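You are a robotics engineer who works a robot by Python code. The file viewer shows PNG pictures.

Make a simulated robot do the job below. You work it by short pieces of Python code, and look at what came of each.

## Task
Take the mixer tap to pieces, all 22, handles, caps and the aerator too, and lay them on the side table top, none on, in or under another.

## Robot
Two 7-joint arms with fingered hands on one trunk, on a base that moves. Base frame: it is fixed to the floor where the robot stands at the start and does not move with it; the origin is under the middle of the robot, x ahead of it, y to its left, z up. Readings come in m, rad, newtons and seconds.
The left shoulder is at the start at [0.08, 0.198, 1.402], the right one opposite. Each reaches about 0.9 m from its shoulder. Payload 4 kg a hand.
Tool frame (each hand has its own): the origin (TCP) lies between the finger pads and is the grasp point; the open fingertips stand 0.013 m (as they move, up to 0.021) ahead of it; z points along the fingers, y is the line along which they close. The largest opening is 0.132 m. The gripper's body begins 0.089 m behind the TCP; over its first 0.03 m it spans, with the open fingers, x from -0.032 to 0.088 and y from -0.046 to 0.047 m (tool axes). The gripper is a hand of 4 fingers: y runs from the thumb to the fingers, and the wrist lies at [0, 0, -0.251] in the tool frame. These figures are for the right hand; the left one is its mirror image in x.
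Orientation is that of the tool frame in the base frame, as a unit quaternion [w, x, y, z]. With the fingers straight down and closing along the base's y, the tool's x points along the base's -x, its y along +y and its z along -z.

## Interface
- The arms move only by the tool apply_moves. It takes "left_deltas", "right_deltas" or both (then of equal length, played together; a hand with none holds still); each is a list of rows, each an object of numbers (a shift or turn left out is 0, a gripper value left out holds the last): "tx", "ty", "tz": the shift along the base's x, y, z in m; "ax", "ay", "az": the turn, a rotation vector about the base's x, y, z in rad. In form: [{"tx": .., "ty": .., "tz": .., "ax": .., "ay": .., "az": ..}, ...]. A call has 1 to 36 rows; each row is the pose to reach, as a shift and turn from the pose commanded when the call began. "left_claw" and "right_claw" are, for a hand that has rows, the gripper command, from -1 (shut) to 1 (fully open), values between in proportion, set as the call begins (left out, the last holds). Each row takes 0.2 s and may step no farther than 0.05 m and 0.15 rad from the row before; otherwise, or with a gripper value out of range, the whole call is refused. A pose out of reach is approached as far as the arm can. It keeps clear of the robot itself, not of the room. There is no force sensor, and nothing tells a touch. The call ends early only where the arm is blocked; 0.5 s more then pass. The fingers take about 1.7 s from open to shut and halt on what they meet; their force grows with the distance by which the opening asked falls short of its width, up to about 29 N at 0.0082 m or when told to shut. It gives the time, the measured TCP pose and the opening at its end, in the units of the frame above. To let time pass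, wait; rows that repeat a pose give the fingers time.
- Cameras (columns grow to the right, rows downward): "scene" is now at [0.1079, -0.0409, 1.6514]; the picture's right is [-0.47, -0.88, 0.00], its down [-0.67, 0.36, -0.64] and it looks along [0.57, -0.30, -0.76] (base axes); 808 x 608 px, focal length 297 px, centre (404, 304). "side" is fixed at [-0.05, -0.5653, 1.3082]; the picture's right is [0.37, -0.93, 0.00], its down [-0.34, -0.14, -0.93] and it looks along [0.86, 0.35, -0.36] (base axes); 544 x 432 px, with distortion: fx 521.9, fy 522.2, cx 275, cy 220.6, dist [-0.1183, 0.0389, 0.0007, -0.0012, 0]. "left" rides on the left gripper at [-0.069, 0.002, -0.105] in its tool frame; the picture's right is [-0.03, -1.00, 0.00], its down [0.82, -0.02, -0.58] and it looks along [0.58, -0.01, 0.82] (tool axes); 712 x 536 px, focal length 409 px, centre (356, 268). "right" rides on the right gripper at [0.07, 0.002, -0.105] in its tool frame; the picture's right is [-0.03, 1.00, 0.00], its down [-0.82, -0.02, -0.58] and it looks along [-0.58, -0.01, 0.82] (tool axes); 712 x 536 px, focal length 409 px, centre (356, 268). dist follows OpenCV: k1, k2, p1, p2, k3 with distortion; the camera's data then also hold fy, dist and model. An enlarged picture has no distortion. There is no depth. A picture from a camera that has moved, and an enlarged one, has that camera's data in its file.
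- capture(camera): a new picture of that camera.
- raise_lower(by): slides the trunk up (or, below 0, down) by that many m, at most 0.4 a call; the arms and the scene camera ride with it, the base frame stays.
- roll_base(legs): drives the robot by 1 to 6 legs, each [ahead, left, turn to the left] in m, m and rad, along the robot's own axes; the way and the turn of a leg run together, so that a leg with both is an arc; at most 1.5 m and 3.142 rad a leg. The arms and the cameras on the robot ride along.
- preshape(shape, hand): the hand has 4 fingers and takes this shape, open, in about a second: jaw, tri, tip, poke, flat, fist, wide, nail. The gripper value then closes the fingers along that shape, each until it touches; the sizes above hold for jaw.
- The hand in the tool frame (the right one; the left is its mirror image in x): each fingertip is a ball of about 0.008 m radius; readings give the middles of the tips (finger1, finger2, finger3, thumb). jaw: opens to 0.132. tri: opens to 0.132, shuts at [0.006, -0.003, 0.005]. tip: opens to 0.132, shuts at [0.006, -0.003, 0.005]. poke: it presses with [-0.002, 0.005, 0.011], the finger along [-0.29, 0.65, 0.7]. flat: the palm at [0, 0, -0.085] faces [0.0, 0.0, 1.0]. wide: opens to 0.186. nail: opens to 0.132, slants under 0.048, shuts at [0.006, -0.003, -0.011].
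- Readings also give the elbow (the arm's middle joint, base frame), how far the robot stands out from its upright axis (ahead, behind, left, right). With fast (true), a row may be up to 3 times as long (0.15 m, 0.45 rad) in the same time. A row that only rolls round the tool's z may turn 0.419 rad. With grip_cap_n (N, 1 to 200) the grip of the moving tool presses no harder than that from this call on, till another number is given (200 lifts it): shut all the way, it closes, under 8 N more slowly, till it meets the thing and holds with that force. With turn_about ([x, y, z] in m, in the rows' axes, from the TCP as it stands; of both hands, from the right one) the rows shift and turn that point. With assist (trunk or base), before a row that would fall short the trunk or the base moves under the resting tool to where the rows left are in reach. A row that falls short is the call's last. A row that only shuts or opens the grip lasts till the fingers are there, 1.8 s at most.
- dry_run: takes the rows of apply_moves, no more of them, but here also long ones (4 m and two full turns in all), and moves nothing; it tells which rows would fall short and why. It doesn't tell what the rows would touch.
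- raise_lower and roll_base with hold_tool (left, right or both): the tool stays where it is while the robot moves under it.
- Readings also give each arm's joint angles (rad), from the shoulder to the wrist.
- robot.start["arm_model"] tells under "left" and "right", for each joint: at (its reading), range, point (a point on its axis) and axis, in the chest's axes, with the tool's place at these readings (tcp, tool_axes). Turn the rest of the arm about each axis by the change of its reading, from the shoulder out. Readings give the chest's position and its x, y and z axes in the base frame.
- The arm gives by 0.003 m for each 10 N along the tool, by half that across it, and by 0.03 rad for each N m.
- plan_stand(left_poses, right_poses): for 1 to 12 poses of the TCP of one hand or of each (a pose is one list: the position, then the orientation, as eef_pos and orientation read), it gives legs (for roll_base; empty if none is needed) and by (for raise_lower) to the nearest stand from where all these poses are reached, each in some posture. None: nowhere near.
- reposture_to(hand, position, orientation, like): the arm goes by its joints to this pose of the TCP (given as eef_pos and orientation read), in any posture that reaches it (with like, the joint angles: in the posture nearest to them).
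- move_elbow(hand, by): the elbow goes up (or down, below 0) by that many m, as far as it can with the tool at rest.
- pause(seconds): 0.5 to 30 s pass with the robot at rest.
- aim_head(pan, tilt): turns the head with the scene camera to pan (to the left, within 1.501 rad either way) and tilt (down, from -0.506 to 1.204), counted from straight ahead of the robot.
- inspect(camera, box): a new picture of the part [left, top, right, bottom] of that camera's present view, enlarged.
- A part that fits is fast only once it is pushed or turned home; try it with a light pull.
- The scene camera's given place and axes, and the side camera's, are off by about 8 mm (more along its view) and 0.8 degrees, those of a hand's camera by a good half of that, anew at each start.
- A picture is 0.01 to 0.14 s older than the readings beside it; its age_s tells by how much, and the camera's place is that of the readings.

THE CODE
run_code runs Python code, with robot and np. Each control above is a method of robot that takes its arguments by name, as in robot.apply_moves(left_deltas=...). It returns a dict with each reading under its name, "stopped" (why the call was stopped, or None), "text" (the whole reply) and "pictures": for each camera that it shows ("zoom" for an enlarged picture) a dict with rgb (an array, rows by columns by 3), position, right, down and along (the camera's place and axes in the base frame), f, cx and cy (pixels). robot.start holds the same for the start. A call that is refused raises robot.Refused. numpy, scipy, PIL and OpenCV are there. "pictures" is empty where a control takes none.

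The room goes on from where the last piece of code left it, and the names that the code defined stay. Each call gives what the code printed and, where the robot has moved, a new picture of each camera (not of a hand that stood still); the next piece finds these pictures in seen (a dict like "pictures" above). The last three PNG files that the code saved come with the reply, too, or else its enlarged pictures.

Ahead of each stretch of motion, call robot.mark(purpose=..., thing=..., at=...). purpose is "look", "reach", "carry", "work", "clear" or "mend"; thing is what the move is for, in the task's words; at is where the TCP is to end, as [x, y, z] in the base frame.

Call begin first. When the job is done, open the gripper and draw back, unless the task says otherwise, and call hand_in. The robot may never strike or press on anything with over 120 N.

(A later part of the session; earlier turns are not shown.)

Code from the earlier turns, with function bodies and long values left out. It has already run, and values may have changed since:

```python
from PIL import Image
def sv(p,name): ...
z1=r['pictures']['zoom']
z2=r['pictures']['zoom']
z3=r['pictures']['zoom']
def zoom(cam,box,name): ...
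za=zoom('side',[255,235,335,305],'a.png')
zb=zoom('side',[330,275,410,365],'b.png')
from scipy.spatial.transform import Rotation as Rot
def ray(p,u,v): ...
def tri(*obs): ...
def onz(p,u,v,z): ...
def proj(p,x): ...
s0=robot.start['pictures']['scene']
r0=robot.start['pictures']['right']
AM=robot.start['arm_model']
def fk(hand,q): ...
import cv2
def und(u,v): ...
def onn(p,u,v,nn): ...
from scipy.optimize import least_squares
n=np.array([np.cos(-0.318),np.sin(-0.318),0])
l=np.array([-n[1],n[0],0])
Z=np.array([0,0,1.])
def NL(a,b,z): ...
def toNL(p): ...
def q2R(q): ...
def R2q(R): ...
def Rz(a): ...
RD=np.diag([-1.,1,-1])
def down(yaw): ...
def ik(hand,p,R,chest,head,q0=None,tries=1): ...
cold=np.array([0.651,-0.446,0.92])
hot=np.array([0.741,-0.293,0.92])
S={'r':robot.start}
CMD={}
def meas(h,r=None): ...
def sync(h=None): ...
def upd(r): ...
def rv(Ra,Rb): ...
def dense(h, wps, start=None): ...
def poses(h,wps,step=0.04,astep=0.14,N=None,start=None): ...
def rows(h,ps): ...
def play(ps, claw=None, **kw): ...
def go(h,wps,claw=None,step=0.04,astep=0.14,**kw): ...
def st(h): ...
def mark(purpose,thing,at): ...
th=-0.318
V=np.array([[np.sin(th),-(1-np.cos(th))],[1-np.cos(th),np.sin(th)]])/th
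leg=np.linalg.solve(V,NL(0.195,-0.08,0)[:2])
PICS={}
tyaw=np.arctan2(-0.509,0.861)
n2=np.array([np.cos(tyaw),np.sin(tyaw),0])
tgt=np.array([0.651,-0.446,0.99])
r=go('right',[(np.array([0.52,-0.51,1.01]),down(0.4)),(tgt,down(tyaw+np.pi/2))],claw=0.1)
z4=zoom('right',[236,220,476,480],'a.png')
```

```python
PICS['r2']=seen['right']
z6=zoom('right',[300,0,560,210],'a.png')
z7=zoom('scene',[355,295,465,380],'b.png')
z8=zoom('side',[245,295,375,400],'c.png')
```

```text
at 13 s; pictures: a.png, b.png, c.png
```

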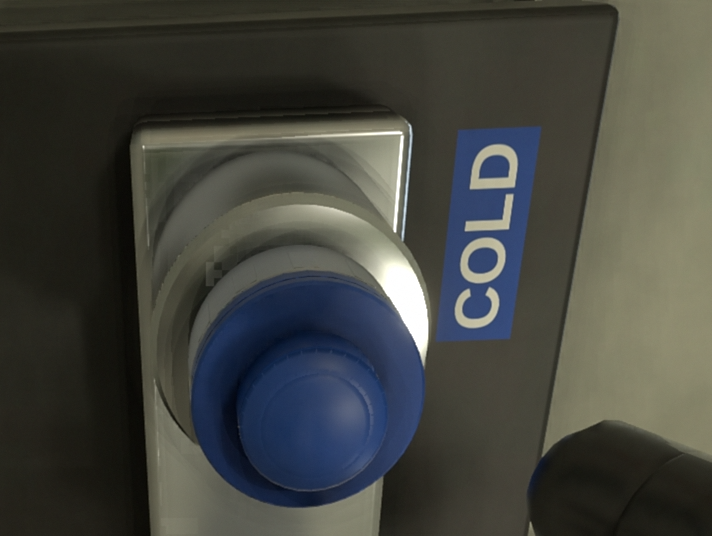

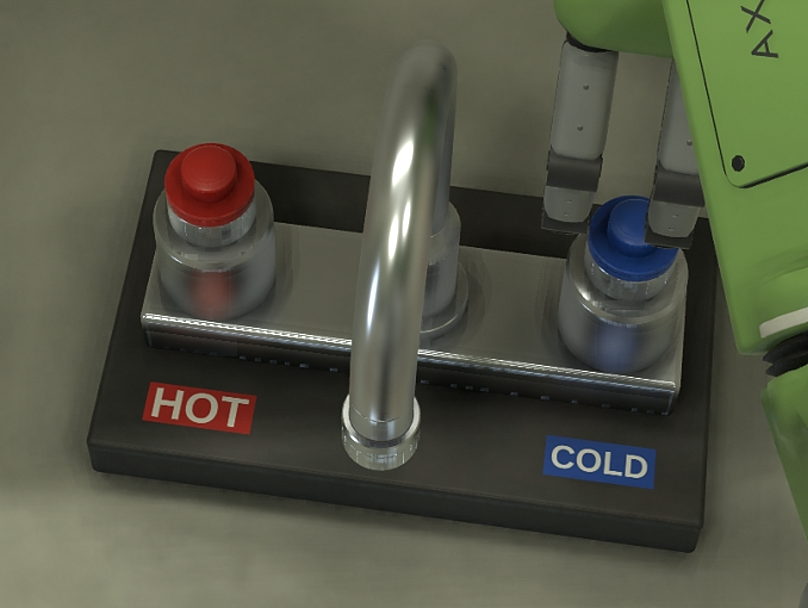

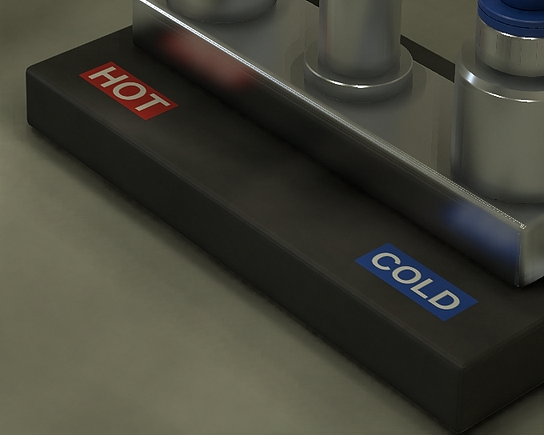

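```python
from scipy.ndimage import map_coordinates, gaussian_filter
def quad(p,c,col,w=5):
    im=p['rgb'].astype(float);ch=im[...,0]-im[...,2] if col=='r' else im[...,2]-im[...,0]
    ch=gaussian_filter(ch,0.7);c=np.array(c,float);ctr=c.mean(0);L=[]
    for i in range(4):
        a,b=c[i],c[(i+1)%4];t=(b-a)/np.linalg.norm(b-a);nn=np.array([t[1],-t[0]])
        if nn@((a+b)/2-ctr)<0: nn=-nn
        pts=[]
        for s in np.linspace(.2,.8,15):
            o=a+(b-a)*s;ks=np.arange(-w,w+.01,.25);xy=o+ks[:,None]*nn
            v=map_coordinates(ch,[xy[:,1],xy[:,0]],order=1);g=-np.gradient(v);j=np.argmax(g)
            m=(abs(ks-ks[j])<=1.5);gg=np.clip(g[m],0,None);pts.append(o+nn*(ks[m]@gg/gg.sum()))
        pts=np.array(pts);m=pts.mean(0);d=np.linalg.svd(pts-m)[2][0];L.append((m,d))
    out=[]
    for i in range(4):
        (m1,d1),(m2,d2)=L[i-1],L[i];s=np.linalg.solve(np.c_[d1,-d2],m2-m1);out.append(m1+d1*s[0]+0.5)
    out=np.array(out)
    if np.abs(out-c).max()>4: print('big shift',(out-c).round(1))
    return out
OBS=[]  # (camera, picture, point name, u, v, sigma px)
def addq(cam,p,lab,c,w=4):
    q=quad(p,c,'r' if lab=='H' else 'b',w)
    for k in range(4): OBS.append((cam,p,lab+str(k),q[k][0],q[k][1],0.7))
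addq('right',z6,'C',[(437,341),(458,128),(541,126),(511,340)])
addq('right',z4,'H',[(528,231),(537,144),(585,143),(573,231)])
addq('scene',z7,'H',[(149,381),(256,395),(251,435),(142,421)]);addq('scene',z7,'C',[(546,436),(656,449),(655,489),(543,476)])
addq('side',z8,'H',[(111,62),(178,104),(146,120),(79,75)],3);addq('side',z8,'C',[(387,243),(477,301),(444,321),(354,261)],3)
addq('scene',z2,'H',[(171,444),(263,446),(261,476),(168,474)]);addq('scene',z2,'C',[(511,451),(604,453),(605,484),(511,481)])
addq('right',z3,'C',[(270,233),(159,204),(174,178),(280,211)]);addq('right',z3,'H',[(609,343),(514,317),(531,294),(621,322)])
for cam,p,nm,u,v in [('right',z6,'B',313,425),('scene',z2,'B',571,243),('side',zb,'B',288,65),('scene',z2,'R',211,238),('side',za,'R',293,103),('scene',z7,'R',208,169)]:
    OBS.append((cam,p,nm,u,v,2.5))
zt=zoom('right',[160,150,580,360],'a.png');zt_state=dict(S['r'])
from PIL import ImageDraw
def circ(c,r,R=np.eye(3),m=72):
    a=np.linspace(0,2*np.pi,m);return np.array(c)+(np.c_[np.cos(a),np.sin(a),0*a]*r)@R.T
im=Image.fromarray(zt['rgb']);d=ImageDraw.Draw(im);p,R=meas('right')
for t in S['r']['right_fingertips']:
    x=p+R@np.array(t);u,v=proj(zt,x);rr=zt['f']*0.008/((x-zt['position'])@zt['along']);d.ellipse([u-rr,v-rr,u+rr,v+rr],outline='yellow');print(u,v,rr)
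im.save('a.png')
```

```text
big shift [[-6.1  3. ]
 [-0.6 -0.5]
 [ 0.1 -0.7]
 [ 0.7  0.7]]
big shift [[-5.4  1.1]
 [-0.2 -1. ]
 [ 4.9  0.9]
 [-1.2  0.2]]
584.4 154.2 46.55837136438697
552.7 321.9 39.65511720100854
117.1 331.2 39.4656007008842
71.3 162.4 45.909065531137124
at 13 s; pictures: a.png
```

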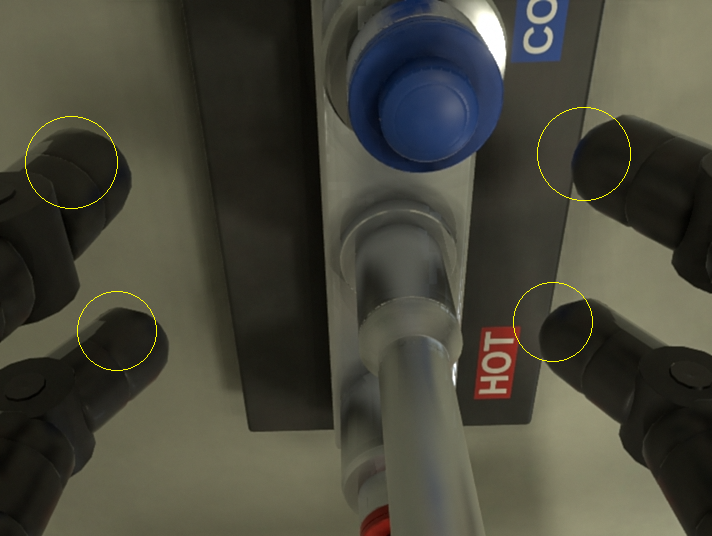

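```python
CAL={c:np.zeros(6) for c in ('right','left','scene','side')}
def cor(p,x):
    B=np.c_[p['right'],p['down'],p['along']];B=Rot.from_matrix(B).as_matrix()
    B2=B@Rot.from_rotvec(x[3:]).as_matrix()
    q=dict(p);q['position']=np.array(p['position'])+B@x[:3];q['right'],q['down'],q['along']=B2.T;return q
def C(cam,p): return cor(p,CAL[cam])
def prj(p,x):
    d=np.array(x)-p['position'];w=d@p['along']
    return np.stack([p['cx']+p['f']*(d@p['right'])/w,p['cy']+p['f']*(d@p['down'])/w],-1)
KN=[]  # known points: cam,pic,xyz,u,v,su,sv
p,R=meas('right')
KN.append(('right',zt,p+R@[0.018,0,0.005],351.5,171,3,8));KN.append(('right',zt,p+R@[-0.018,0,0.005],354,340,3,8))
PTS={}
def ba(verbose=True):
    names=sorted({o[2] for o in OBS});cams=list(CAL)
    keyf=lambda c,p:(c,)+tuple(np.round(p['position'],4))+tuple(np.round(p['along'],3))
    keys=sorted({keyf(o[0],o[1]) for o in OBS if o[0]!='side'}|{keyf(o[0],o[1]) for o in KN if o[0]!='side'})
    X=[]
    for nm in names:
        X.append(PTS[nm] if nm in PTS else tri(*[(C(o[0],o[1]),o[3],o[4]) for o in OBS if o[2]==nm])[0])
    x0=np.r_[np.concatenate([CAL[c] for c in cams]),np.ravel(X),np.zeros(6*len(keys))];k0=24+3*len(names)
    def f(x,sep=False):
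        cal={c:x[6*i:6*i+6] for i,c in enumerate(cams)};P={nm:x[24+3*i:27+3*i] for i,nm in enumerate(names)};res=[];cache={}
        def cp(c,p):
            if id(p) not in cache:
                e=cal[c]
                if c!='side': j=k0+6*keys.index(keyf(c,p));e=e+x[j:j+6]
                cache[id(p)]=cor(p,e)
            return cache[id(p)]
        for c,p,nm,u,v,s in OBS: res.append((prj(cp(c,p),P[nm])-[u,v])/s)
        for c,p,X,u,v,su,sv_ in KN: res.append((prj(cp(c,p),X)-[u,v])/[su,sv_])
        if sep: return res,P,cal
        for c in cams:
            k=1 if c in('scene','side') else .55
            res.append(cal[c]/(k*np.array([.006,.006,.010,.009,.009,.009])))
        res.append((x[k0:].reshape(-1,6)/[.0004,.0004,.0004,.001,.001,.001]).ravel())
        for a in 'HC':
            for k in range(4):
                if a+str(k) in P: res.append([(P[a+str(k)][2]-P['C0'][2])/0.0002])
        if 'R' in P: res.append([(P['R'][2]-P['B'][2])/0.0003])
        return np.concatenate(res)
    s=least_squares(f,x0,loss='soft_l1',f_scale=2,x_scale=0.005)
    res,P,cal=f(s.x,True);CAL.update(cal);PTS.update(P)
    cov=np.linalg.inv(s.jac.T@s.jac);sg=np.sqrt(np.diag(cov))
    if verbose:
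        for i,c in enumerate(cams): print(c,(cal[c]*1e3).round(1),'+-',(sg[6*i:6*i+6]*1e3).round(1))
        for i,nm in enumerate(names): print(nm,P[nm].round(4),(sg[24+3*i:27+3*i]*1e3).round(1))
        print([(o[0],o[2] if isinstance(o[2],str) else 'kn',r.round(1).tolist()) for o,r in zip(OBS+KN,res) if abs(r).max()>2])
ba()
```

```text
right [-3.3 -1.7  1.   0.5 -3.6  0.5] +- [0.7 1.1 3.1 2.6 2.6 2.8]
left [0. 0. 0. 0. 0. 0.] +- [3.3 3.3 5.5 5.  5.  5. ]
scene [ 6.9 -1.1 11.6 -1.6  7.9  1.8] +- [4.9 4.3 4.8 4.7 5.1 2.8]
side [-1.4  0.3 -4.1 10.3 -4.2  2.9] +- [3.8 4.  4.2 4.3 4.1 4.1]
B [ 0.6281 -0.4459  0.9454] [0.9 1.3 2.6]
C0 [ 0.6024 -0.4047  0.8366] [0.9 1.2 2.4]
C1 [ 0.5796 -0.4448  0.8367] [1.  1.2 2.5]
C2 [ 0.564  -0.4358  0.8366] [1.1 1.2 2.4]
C3 [ 0.5868 -0.3958  0.8366] [0.9 1.1 2.4]
H0 [ 0.6868 -0.2571  0.8367] [0.6 1.  2.5]
H1 [ 0.6638 -0.2975  0.8366] [0.7 1.  2.5]
H2 [ 0.6481 -0.2884  0.8366] [0.7 1.  2.5]
H3 [ 0.6709 -0.2485  0.8366] [0.6 1.  2.5]
R [ 0.7119 -0.2981  0.9454] [1.2 1.3 2.6]
[('right', 'H0', [-5.3, -1.8]), ('right', 'H3', [2.4, 1.3])]
at 13 s; pictures: none, as the robot has not moved
```

```python
COLD=PTS['B'].copy();HOT=PTS['R'].copy();MID=(COLD+HOT)/2
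l2=(HOT-COLD);l2[2]=0;l2/=np.linalg.norm(l2);n2=np.array([l2[1],-l2[0],0]);tyaw=np.arctan2(n2[1],n2[0]);print(tyaw)
def rect(cam,p,c,z0,z1,hw=0.04,ppm=8,name='a.png',gain=1.5):
    p=C(cam,p);v=np.array(c)-p['position'];v[2]=0;v/=np.linalg.norm(v);e=np.array([v[1],-v[0],0])
    xs=np.arange(-hw,hw,1e-3/ppm);zs=np.arange(z1,z0,-1e-3/ppm)
    X=np.array([c[0],c[1],0])+xs[None,:,None]*e+zs[:,None,None]*Z
    uv=prj(p,X).astype(np.float32)-0.5
    im=cv2.remap(p['rgb'],uv[...,0],uv[...,1],cv2.INTER_CUBIC);im=np.clip(im*gain,0,255).astype(np.uint8)
    im=Image.fromarray(im);d=ImageDraw.Draw(im)
    for z in np.arange(np.ceil(z0*200)/200,z1,0.005):
        y=(z1-z)*1e3*ppm;big=abs(z*100-round(z*100))<.01;d.line([0,y,14 if big else 7,y],fill='yellow');d.line([im.width-14,y,im.width,y],fill='yellow')
        if big: d.text((16,y-5),'%.2f'%z,fill='yellow')
    for x in np.arange(-hw,hw,0.005):
        u=(x+hw)*1e3*ppm;d.line([u,0,u,8],fill='yellow');d.text((u-6,10),'%d'%round(x*1e3),fill='yellow')
    im.save(name);return im
zs1=zoom('side',[320,275,425,365],'a.png');zs2=zoom('side',[255,215,365,330],'b.png')
rect('side',zs1,COLD,0.85,0.955,ppm=7,name='a.png');rect('side',zs2,MID,0.85,0.99,ppm=6,name='b.png')
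print('aer',tri((C('scene',z2),389,400),(C('side',z1),141,176),(C('scene',z7),381,440)))
AER=tri((C('scene',z2),389,400),(C('side',z1),141,176),(C('scene',z7),381,440))[0];print((AER-MID)@n2,(AER-MID)@l2)
rect('side',za,AER,0.96,1.03,hw=0.03,ppm=10,name='c.png')
print('bottom',tri((C('scene',z2),644,538),(C('side',z1),303,431),(C('right',z3),150,87),(C('scene',z7),695,552)))
print('bottomL',tri((C('scene',z2),127,528),(C('side',z8),28,126),(C('right',z3),662,263),(C('scene',z7),93,471)))
```

```text
-0.5155742536288158
aer (array([ 0.564 , -0.3122,  0.9795]), [0.0014, 0.0018, 0.0004])
-0.12169673460333175 -0.0002566677957931435
bottom (array([ 0.5423, -0.4482,  0.8084]), [0.0003, 0.0009, 0.0006, 0.0001])
bottomL (array([ 0.6715, -0.2236,  0.8051]), [0.0003, 0.0001, 0.0001, 0.0002])
at 13 s; pictures: a.png, b.png, c.png
```

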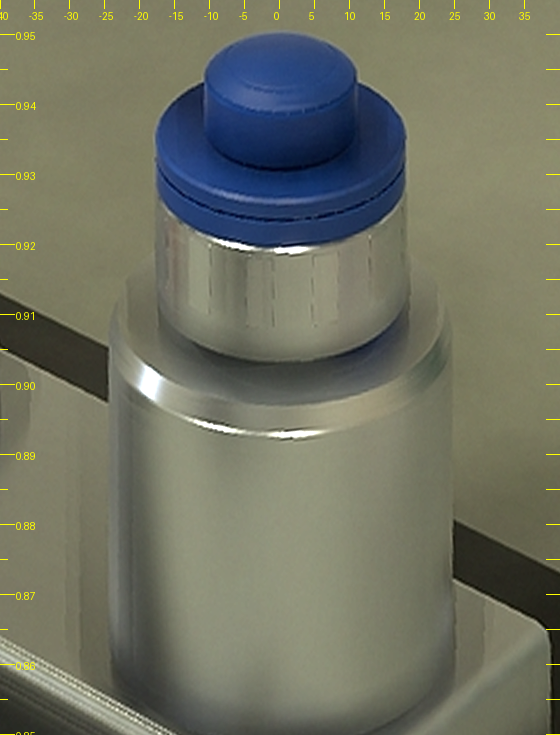

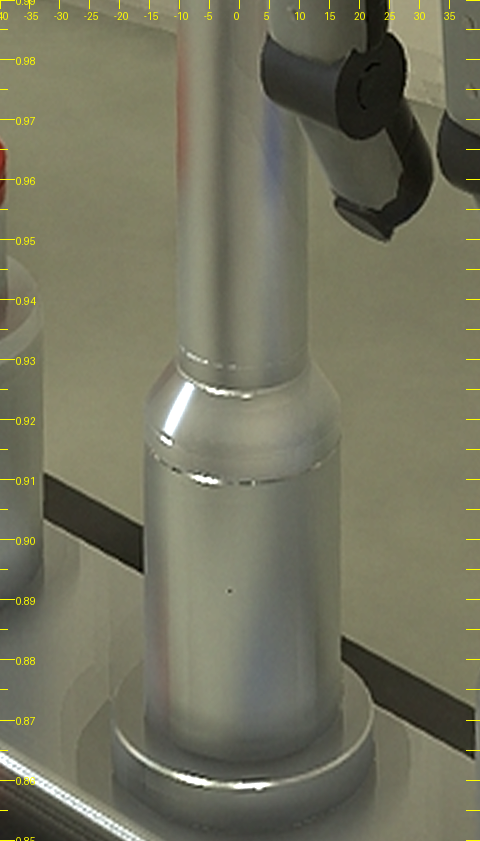

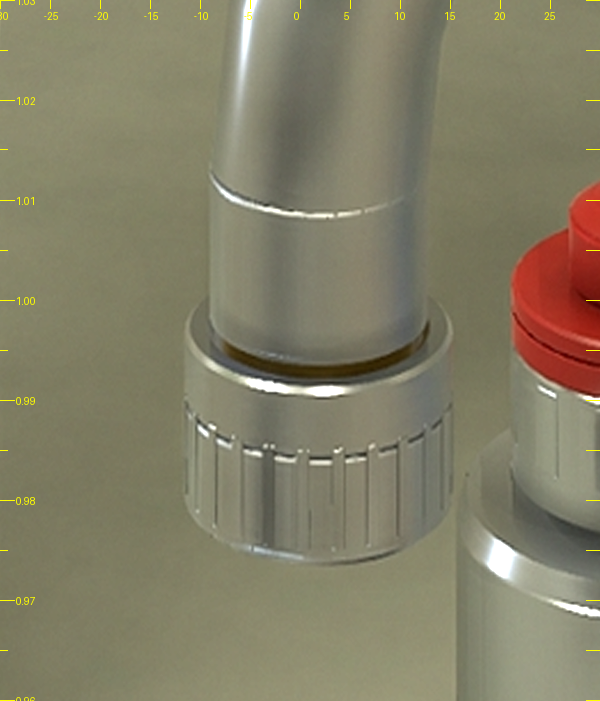

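```python
TABLE=0.807
mark('reach','cold cap',[COLD[0],COLD[1],0.975])
r=upd(robot.preshape(shape='tri',hand='right'));print(r['right_fingertips'],r['right_gripper_width'])
Rg=down(tyaw+np.pi/2)
OFF=np.array([0.006,-0.003,0])
tgt=np.array([COLD[0],COLD[1],0.975])-Rg@OFF
r=go('right',[(tgt,Rg)],claw=-0.4);st('right');print(r['right_fingertips'])
z9=zoom('right',[220,120,520,360],'a.png');z10=zoom('side',[310,230,430,340],'b.png')
```

```text
[[0.0174, 0.0729, 0.0058], [-0.0177, 0.0733, 0.0051], [-0.0182, -0.073, 0.0059], [0.0177, -0.075, 0.0059]] 0.1315
right t 14.3 pos [ 0.626  -0.4375  0.9751] NL [ 0.7314 -0.2198  0.9751] dev mm [-2.5  1.7  0.1] rot dev [0.002 0.001 0.001] w 0.097 q [-0.127, 0.082, 0.721, 1.096, 2.21, 2.431, -0.609]
[[0.0176, 0.0514, 0.0051], [-0.0182, 0.0518, 0.0042], [-0.0176, -0.0526, 0.0049], [0.0179, -0.0566, 0.0049]]
at 15 s; pictures: scene, right, side, a.png, b.png
```

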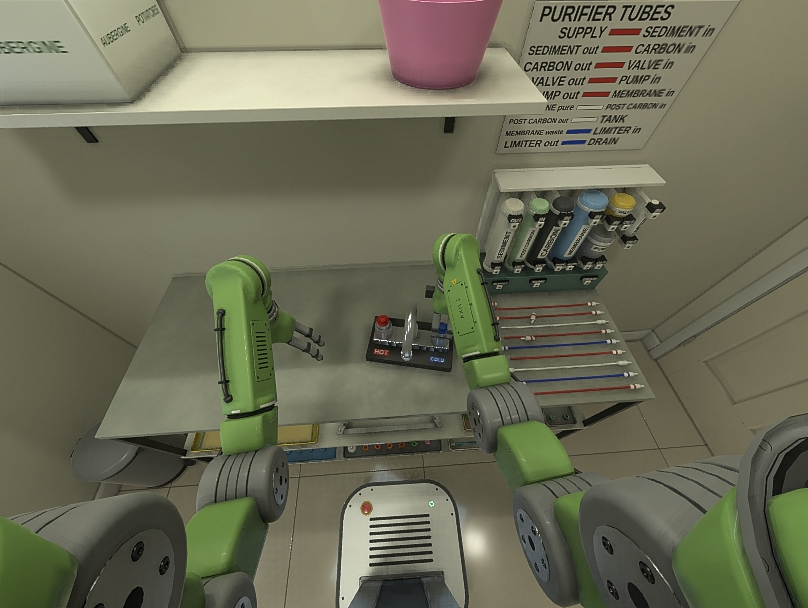

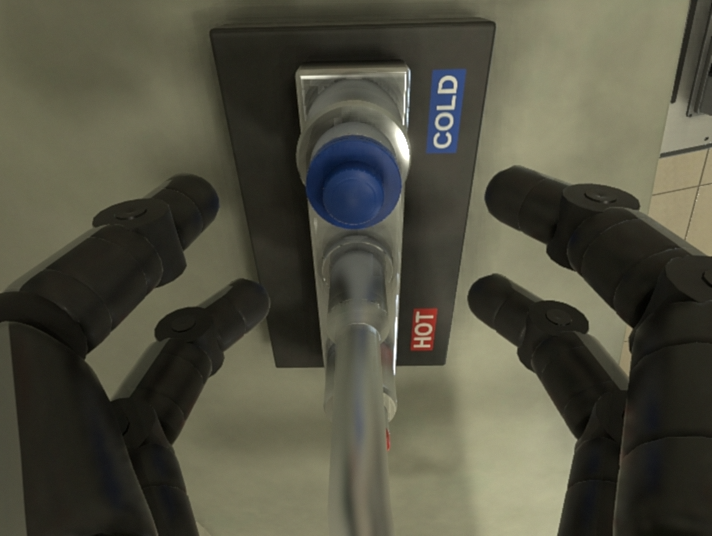

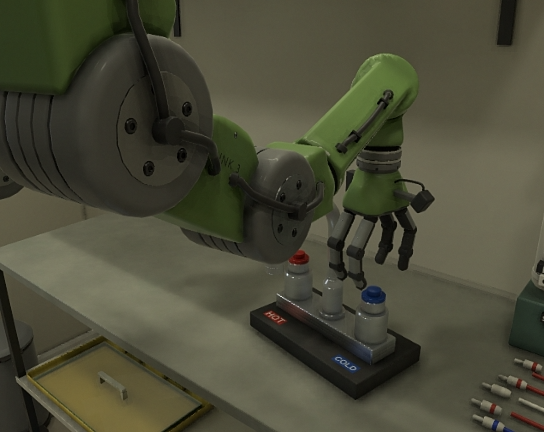

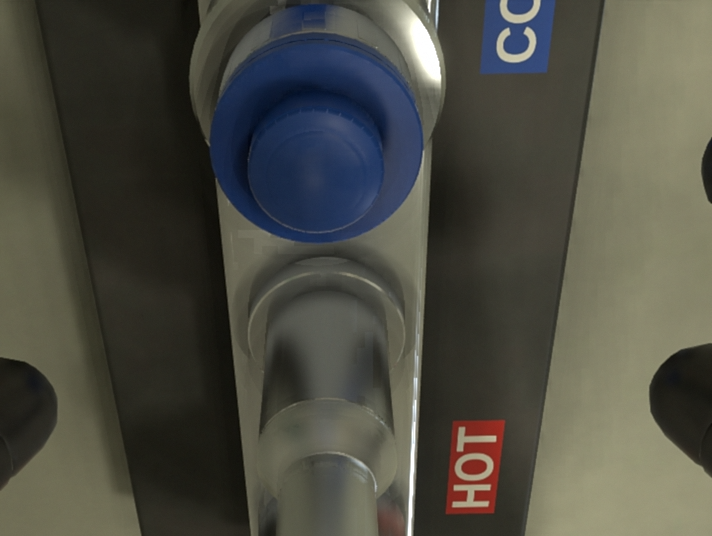

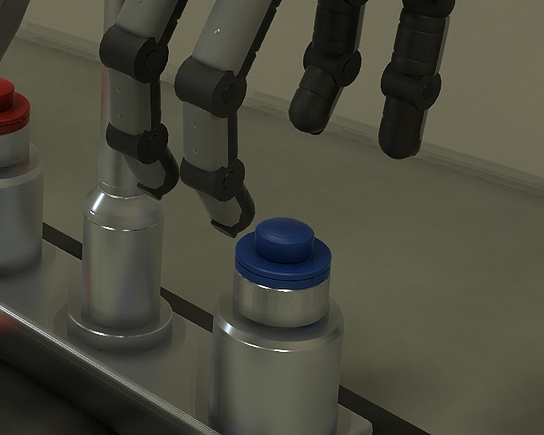

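```python
r=robot.capture(camera='right');print(r['text']);print(r.keys())
def overlay(cam,p,circles=(),pts=(),name='a.png',gain=1.3):
    q=C(cam,p);im=Image.fromarray(np.clip(p['rgb']*float(gain),0,255).astype(np.uint8));d=ImageDraw.Draw(im)
    for c in circles:
        uv=prj(q,circ(*c))-0.5
        for u,v in uv: d.ellipse([u-.7,v-.7,u+.7,v+.7],fill='yellow')
    for x in pts:
        u,v=prj(q,x)-0.5;d.line([u-6,v,u+6,v],fill='lime');d.line([u,v-6,u,v+6],fill='lime')
    im.save(name)
def at(c,z): return np.array([c[0],c[1],z])
overlay('right',z9,[(at(COLD,0.944),0.011),(at(COLD,0.936),0.018),(at(MID,0.87),0.022),(at(MID,0.918),0.0165)],[COLD])
```

```text
taken
dict_keys(['stopped', 'text', 'taken', 'pictures'])
at 15 s; pictures: a.png
```

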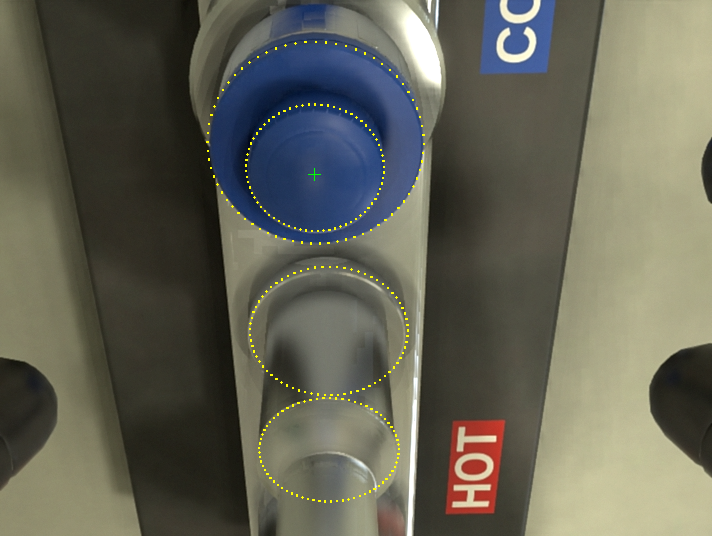

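```python
p=robot.capture(camera='right')['pictures']['right'];sv(p,'a.png')
z10=zoom('side',[310,230,430,340],'b.png')
r=robot.dry_run(right_deltas=[dict(tz=-0.01)]);print(r)
```

```text
{'stopped': None, 'text': 'every row is in reach\nright fingertips at the last pose, as now bent (base frame): [[0.593, -0.439, 0.961], [0.611, -0.408, 0.962], [0.661, -0.436, 0.962], [0.646, -0.469, 0.961]]', 'every row is in reach': '', 'right fingertips at the last pose, as now bent (base frame)': [[0.593, -0.439, 0.961], [0.611, -0.408, 0.962], [0.661, -0.436, 0.962], [0.646, -0.469, 0.961]], 'pictures': {}}
at 15 s; pictures: scene, right, side, a.png, b.png
```

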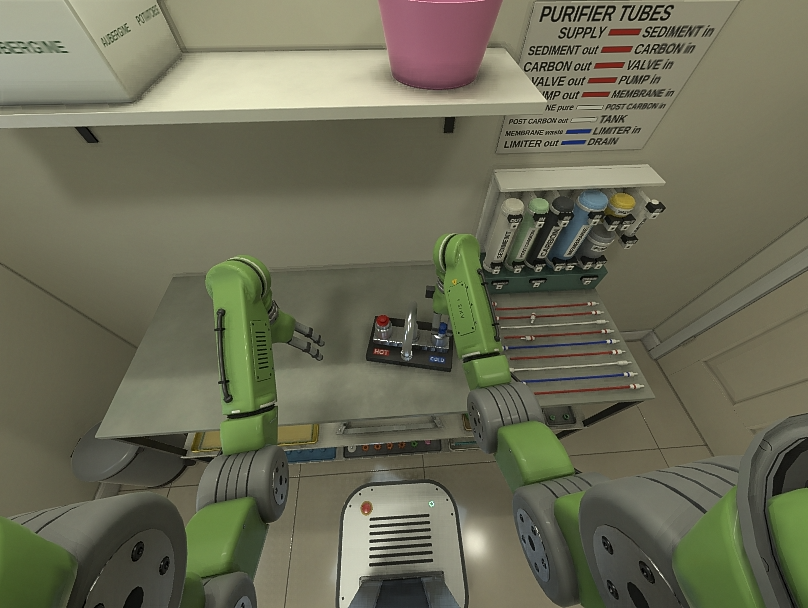

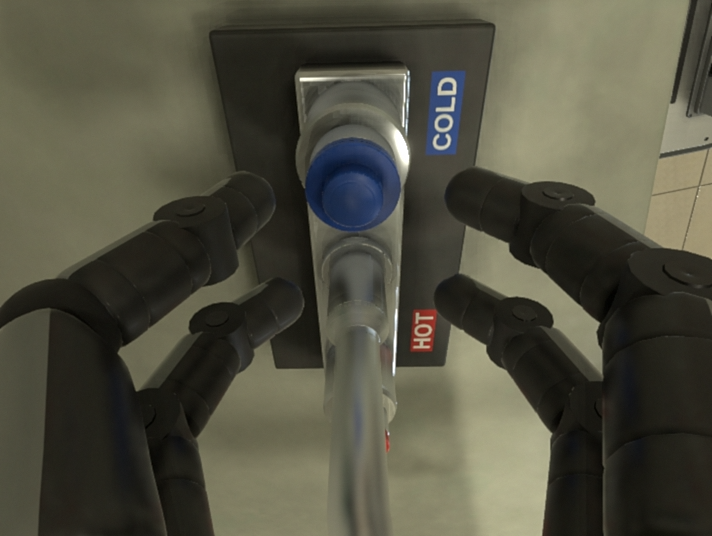

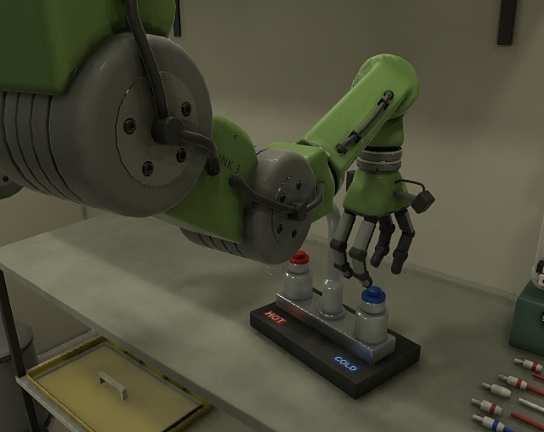

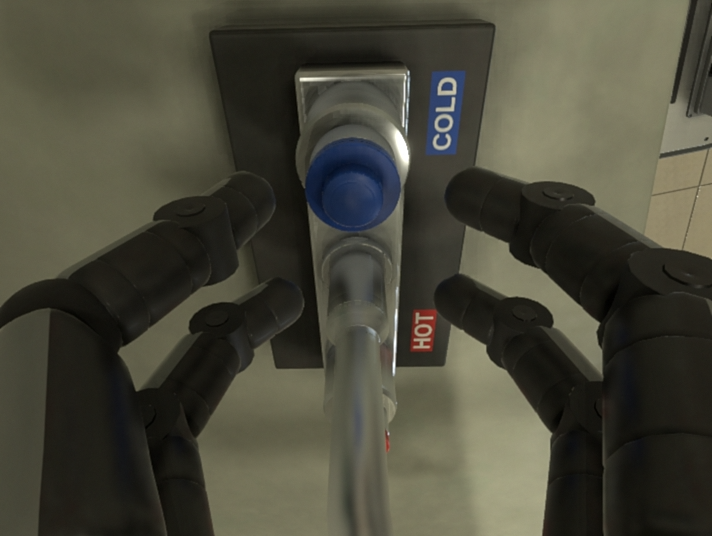

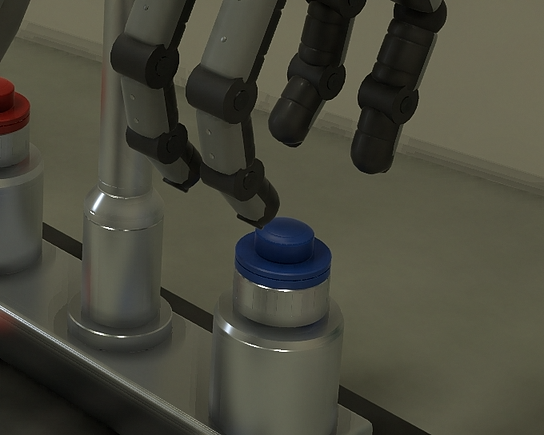

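```python
def tipsb(h):
    r=robot.dry_run(**{h+'_deltas':[dict(tz=0.0)]})
    return np.array([v for k,v in r.items() if 'fingertips' in k][0])
def balls(cam,p,T,name='a.png',gain=1.6,circles=()):
    q=C(cam,p);im=Image.fromarray(np.clip(p['rgb']*float(gain),0,255).astype(np.uint8));d=ImageDraw.Draw(im)
    for x in T:
        u,v=prj(q,x)-.5;rr=q['f']*0.008/((x-q['position'])@q['along']);d.ellipse([u-rr,v-rr,u+rr,v+rr],outline='yellow')
    for c in circles:
        for u,v in prj(q,circ(*c))-0.5: d.ellipse([u-.6,v-.6,u+.6,v+.6],fill='lime')
    im.save(name)
T=tipsb('right');print(T)
z11=zoom('side',[335,240,420,310],'a.png');balls('side',z11,T,'a.png')
z12=zoom('right',[200,130,520,360],'b.png');balls('right',z12,T,'b.png')
z13=zoom('scene',[415,300,475,345],'c.png');balls('scene',z13,T,'c.png')
```

```text
[[ 0.593 -0.439  0.971]
 [ 0.611 -0.408  0.972]
 [ 0.661 -0.436  0.972]
 [ 0.646 -0.469  0.971]]
at 15 s; pictures: scene, side, a.png, b.png, c.png
```

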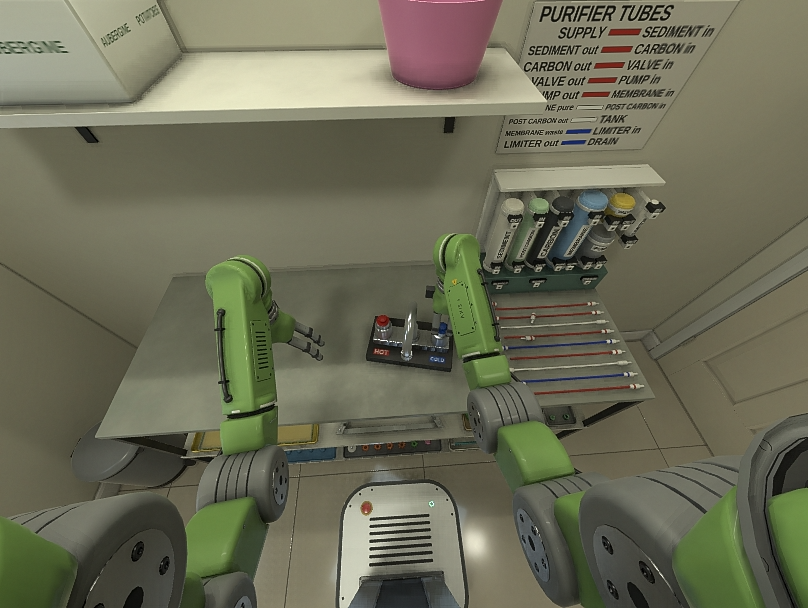

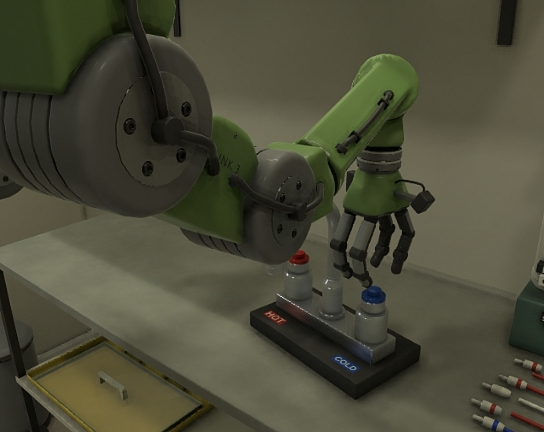

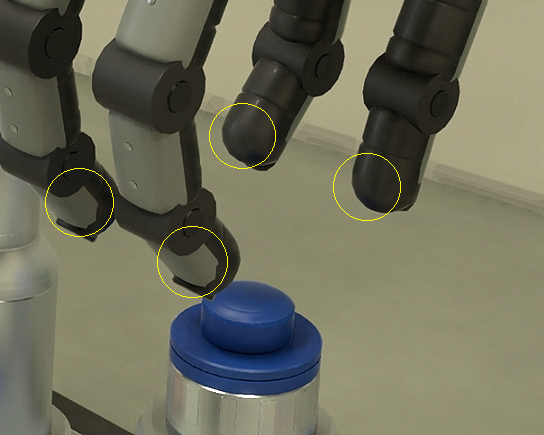

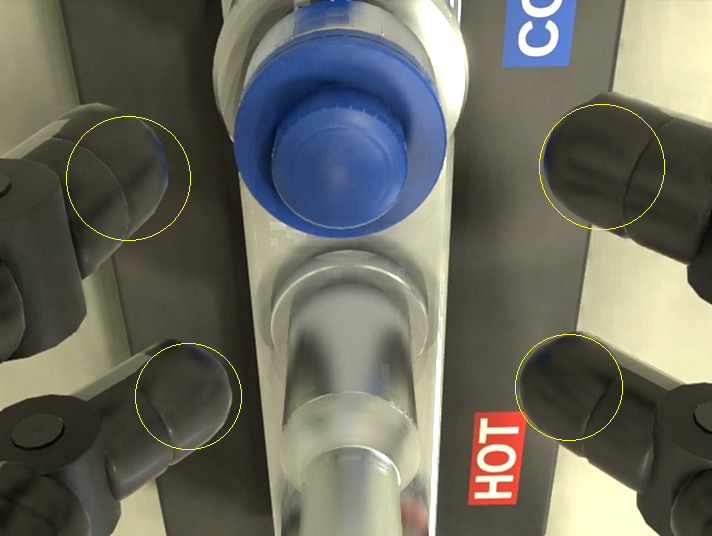

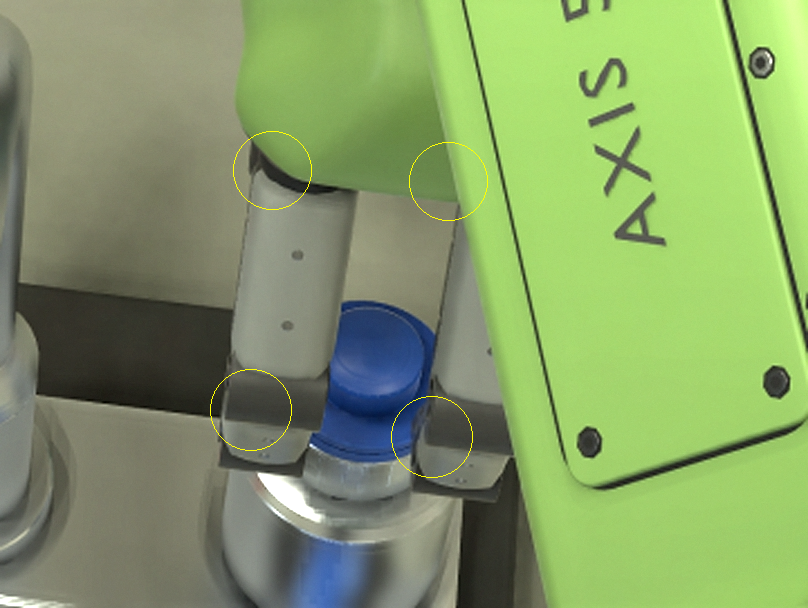

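```python
def cw(w): return float(np.clip(w/0.066-1,-1,1))
def hold(h,claw,k=1,**kw): return play({h:[CMD[h]]*k},{h:claw},**kw)
def tips(h): print(' tips',np.array(S['r'][h+'_fingertips']).round(4).tolist())
COLD[:2]+=l2[:2]*0.0006
mark('reach','cold cap',at(COLD,0.940))
r=upd(robot.preshape(shape='jaw',hand='right'));sync('right');st('right')
r=go('right',[(at(COLD,0.958),Rg),(at(COLD,0.940),Rg)],claw=cw(0.05),step=0.008);st('right');tips('right')
z14=zoom('side',[335,250,420,320],'a.png');z15=zoom('right',[220,160,500,370],'b.png')
```

```text
right t 16.0 pos [ 0.6261 -0.438   0.9747] NL [ 0.7317 -0.2203  0.9747] dev mm [0. 0. 0.] rot dev [0. 0. 0.] w 0.123 q [-0.126, 0.08, 0.721, 1.096, 2.208, 2.433, -0.611]
right t 18.1 pos [ 0.6284 -0.4452  0.9428] NL [ 0.7361 -0.2264  0.9428] dev mm [-0.   0.2  2.8] rot dev [ 0.001 -0.002 -0.001] w 0.0494 q [-0.112, 0.12, 0.606, 1.091, 2.309, 2.288, -0.525]
 tips [[0.0182, 0.0315, 0.0055], [-0.0178, 0.0325, 0.0046], [-0.0175, -0.0324, 0.0048], [0.0176, -0.0337, 0.0053]]
at 18 s; pictures: scene, right, side, a.png, b.png
```

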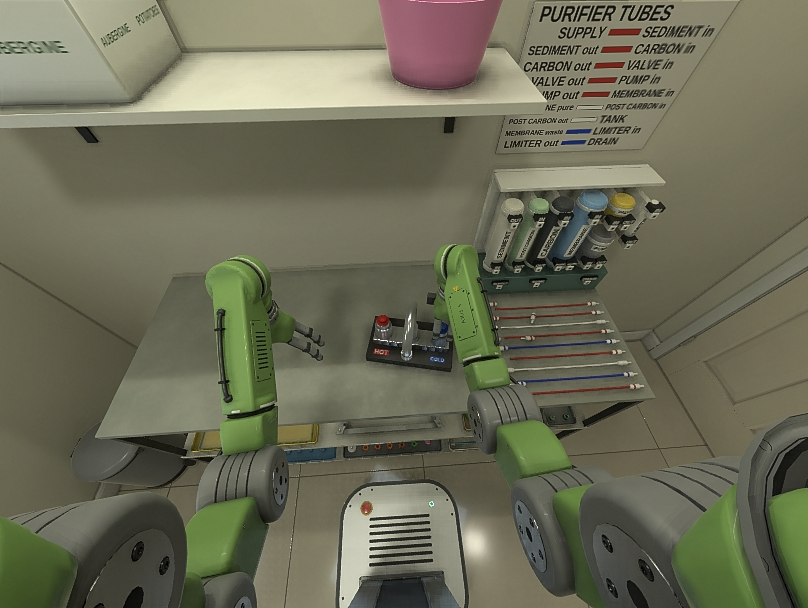

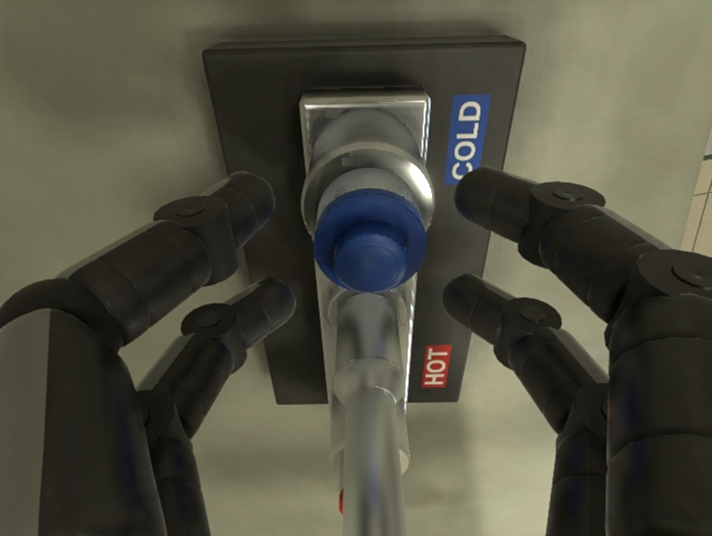

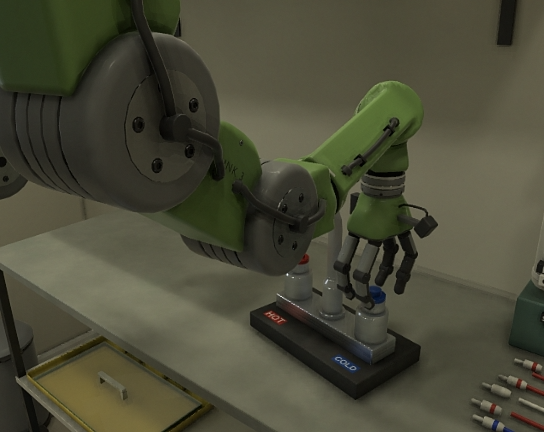

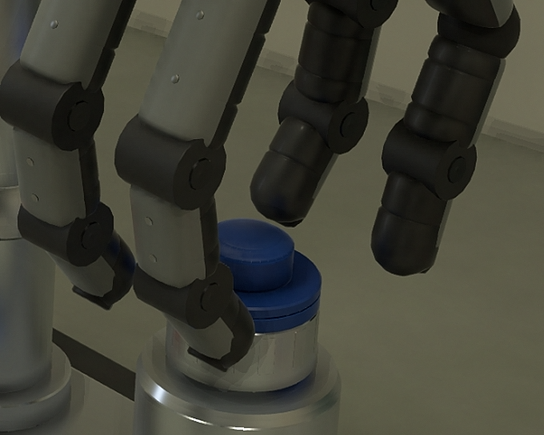

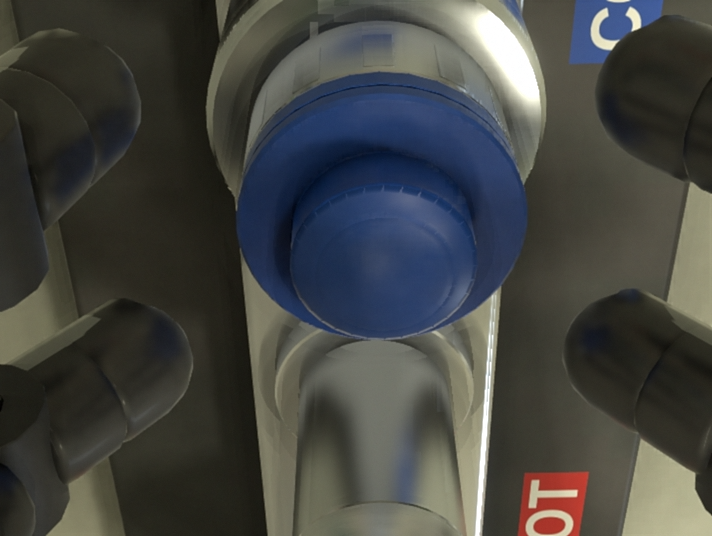

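```python
CT={}
for h in ('left','right'):
    p=robot.start['pictures'][h];tp,tR=meas(h,robot.start);B=Rot.from_matrix(np.c_[p['right'],p['down'],p['along']]).as_matrix()
    CT[h]=(tR.T@(p['position']-tp),tR.T@B);print(h,CT[h][0],CT[h][1].round(4))
def tcp_of(h,p):
    B=Rot.from_matrix(np.c_[p['right'],p['down'],p['along']]).as_matrix();R=B@CT[h][1].T;return p['position']-R@CT[h][0],R
def now(h,pr=True):
    p=robot.capture(camera=h)['pictures'][h];x,R=tcp_of(h,p)
    if pr: print(h,'now',x.round(4),'dev mm',((x-CMD[h][0])*1e3).round(1),'rot dev',rv(R,CMD[h][1]).round(4))
    return x,R
print(tcp_of('right',z15)[0],tcp_of('right',seen['right'])[0]);now('right')
overlay('right',z15,[(at(COLD,0.944),0.011),(at(COLD,0.936),0.018),(at(COLD,0.9325),0.018),(at(COLD,0.907),0.0245)],[COLD])
```

```text
left [-0.06998352  0.00345012 -0.10503363] [[-2.790e-02  8.165e-01  5.766e-01]
 [-9.996e-01 -2.260e-02 -1.650e-02]
 [-4.000e-04 -5.769e-01  8.168e-01]]
right [ 0.0673  0.002  -0.1035] [[-2.460e-02 -8.168e-01 -5.764e-01]
 [ 9.997e-01 -2.040e-02 -1.390e-02]
 [-4.000e-04 -5.766e-01  8.170e-01]]
[ 0.62868586 -0.44757228  0.94289029] [ 0.62868586 -0.44757228  0.94289029]
right now [ 0.6287 -0.4476  0.9429] dev mm [ 0.3 -2.2  2.9] rot dev [ 0.001  -0.001  -0.0011]
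at 18 s; pictures: a.png
```

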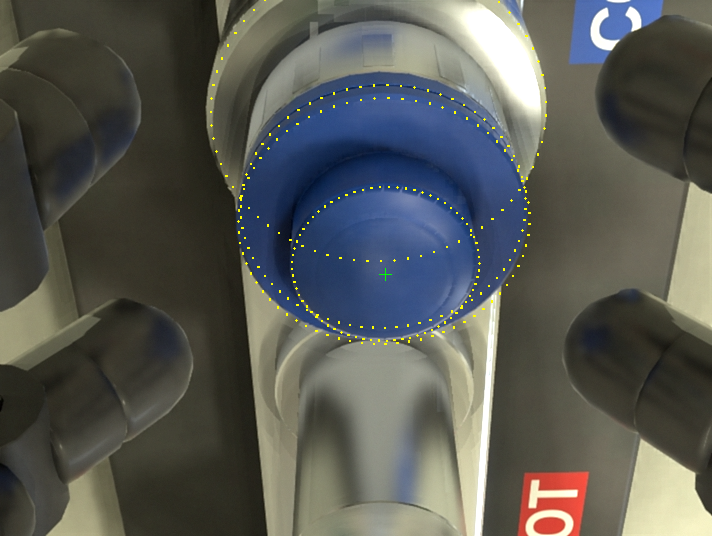

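```python
CT['right']=(np.array([0.07,0.002,-0.105]),CT['right'][1]);CT['left']=(np.array([-0.069,0.002,-0.105]),CT['left'][1])
for nm,p,c,e in (('start',r0,None,(0.3223,-0.3286,0.9863)),('r1',PICS['r1'],None,(0.3627,-0.5482,0.9863)),('A',PICS['r2'],(0.651,-0.446,0.99),(0.6495,-0.4448,0.9896)),('A',z6,(0.651,-0.446,0.99),(0.6495,-0.4448,0.9896)),('B',z9,(0.6285,-0.4392,0.975),(0.626,-0.4375,0.9751)),('B',z12,(0.6285,-0.4392,0.975),(0.6261,-0.438,0.9747)),('C',z15,CMD['right'][0],(0.6284,-0.4452,0.9428))):
    x,R=tcp_of('right',p);print(nm,x.round(4),'-eef',((x-e)*1e3).round(1),'-cmd',None if c is None else ((x-c)*1e3).round(1))
T=tipsb('right');print(T,T.mean(0))
def fkw(h):
    r=S['r'];A=np.array(r['chest axes']);p,R,_=fk(h,r[h+'_joint angles']);return A@p+r['chest position']
print(fkw('right'),S['r']['chest position'],S['r']['trunk travel left (down, up)'])
```

```text
start [ 0.325  -0.3286  0.9848] -eef [ 2.7  0.  -1.5] -cmd None
r1 [ 0.3635 -0.5495  0.9861] -eef [ 0.8 -1.3 -0.2] -cmd None
A [ 0.6503 -0.444   0.99  ] -eef [0.8 0.8 0.4] -cmd [-0.7  2.   0. ]
A [ 0.6503 -0.444   0.99  ] -eef [0.8 0.8 0.4] -cmd [-0.7  2.   0. ]
B [ 0.6277 -0.4369  0.9748] -eef [ 1.7  0.6 -0.3] -cmd [-0.8  2.3 -0.2]
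B [ 0.6282 -0.4374  0.9744] -eef [ 2.1  0.6 -0.3] -cmd [-0.3  1.8 -0.6]
C [ 0.63   -0.4452  0.9414] -eef [ 1.6 -0.  -1.4] -cmd [1.6 0.1 1.4]
[[ 0.593 -0.445  0.937]
 [ 0.611 -0.414  0.937]
 [ 0.666 -0.445  0.937]
 [ 0.649 -0.477  0.937]] [ 0.62975 -0.44525  0.937  ]
[ 0.7204723  -0.10524371  0.94585808] [0.1627, -0.1368, 1.4234] [-0.832, 0.008]
at 18 s; pictures: scene, side
```

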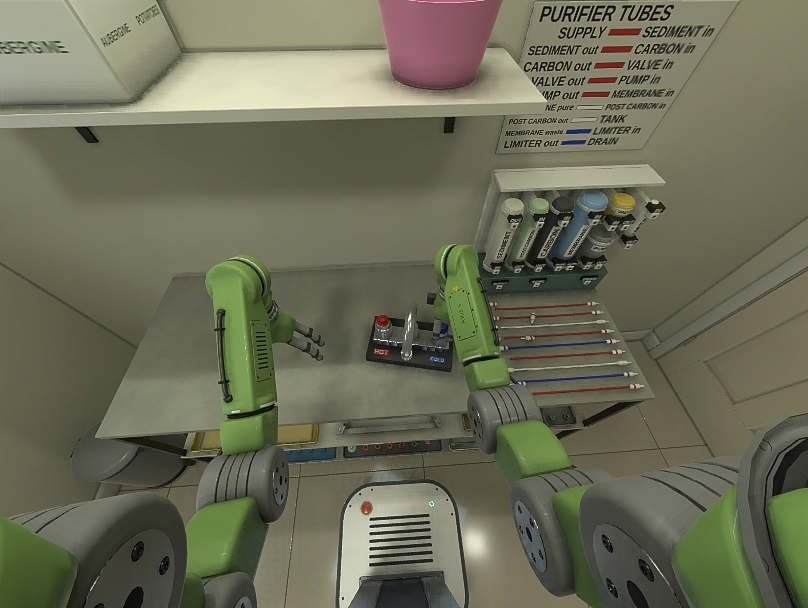

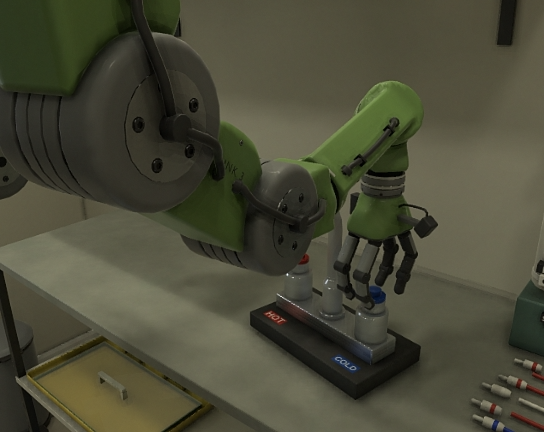

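```python
def sync(h=None):
    for k in ([h] if h else ['left','right']): CMD[k]=now(k,False)
KN.clear()
p,R=tcp_of('right',zt)
KN.append(('right',zt,p+R@[0.018,0,0.005],351.5,171,3,8));KN.append(('right',zt,p+R@[-0.018,0,0.005],354,340,3,8))
p,R=tcp_of('right',z15)
KN.append(('right',z15,p+R@[0.018,0,0.005],368.5,98,4,8));KN.append(('right',z15,p+R@[-0.018,0,0.005],378.5,357,4,8))
OBS[:]=[o for o in OBS if not(o[1] is z3 and o[2] in('H0','H3'))]
pc=seen['right'] if 'right' in seen else None
addq('right',z9,'H',[(445,513),(453,420),(505,420),(494,514)])
OBS.append(('right',z9,'B',315,173,2.5));OBS.append(('right',z15,'B',383,273,2.5))
ba()
COLD=PTS['B'].copy();HOT=PTS['R'].copy();MID=(COLD+HOT)/2
dz=COLD[2]-0.9454;print('dz',dz)
sync('right')
mark('reach','cold cap',at(COLD,0.940+dz))
r=go('right',[(at(COLD,0.940+dz),Rg)])
r=hold('right',-1,grip_cap_n=20);st('right');tips('right');now('right')
z14=zoom('side',[335,250,420,320],'a.png');z15b=zoom('right',[220,160,500,370],'b.png')
```

```text
right [-3.5 -1.2  2.5 -0.  -2.  -0.3] +- [0.5 0.8 2.8 2.4 2.5 2.6]
left [-0.  0. -0. -0.  0. -0.] +- [3.3 3.3 5.5 5.  5.  5. ]
scene [ 6.1 -1.2 14.1 -1.8  7.7  1.4] +- [4.8 4.3 4.4 4.6 5.  2.6]
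side [-1.5  0.2 -1.5  9.9 -4.5  2.9] +- [3.8 3.9 3.9 4.2 4.1 4. ]
B [ 0.6289 -0.445   0.9448] [0.7 1.2 2.2]
C0 [ 0.6034 -0.4039  0.8363] [0.7 1.  2. ]
C1 [ 0.5807 -0.4439  0.8364] [0.8 1.1 2.1]
C2 [ 0.565  -0.4349  0.8363] [0.9 1.  2. ]
C3 [ 0.5877 -0.395   0.8363] [0.7 1.  2. ]
H0 [ 0.6875 -0.2566  0.8363] [0.5 0.9 2.1]
H1 [ 0.6646 -0.2967  0.8363] [0.5 0.9 2.1]
H2 [ 0.6489 -0.2877  0.8363] [0.5 0.9 2. ]
H3 [ 0.6716 -0.2478  0.8363] [0.5 0.9 2.1]
R [ 0.7126 -0.2974  0.9448] [1.1 1.2 2.2]
[]
dz -0.0005942724414705891
right t 20.5 pos [ 0.6283 -0.4436  0.9409] NL [ 0.7355 -0.2249  0.9409] dev mm [-0.6  1.4  1.5] rot dev [-0.     0.     0.002] w 0.0112 q [-0.113, 0.119, 0.604, 1.094, 2.311, 2.286, -0.522]
 tips [[0.0177, 0.0123, 0.0047], [-0.0182, 0.0137, 0.0049], [-0.0179, -0.0144, 0.0051], [0.0196, -0.0101, 0.0039]]
right now [ 0.63   -0.444   0.9402] dev mm [1.1 1.  0.8] rot dev [ 0.0016 -0.0013 -0.0011]
at 21 s; pictures: scene, right, side, a.png, b.png
```

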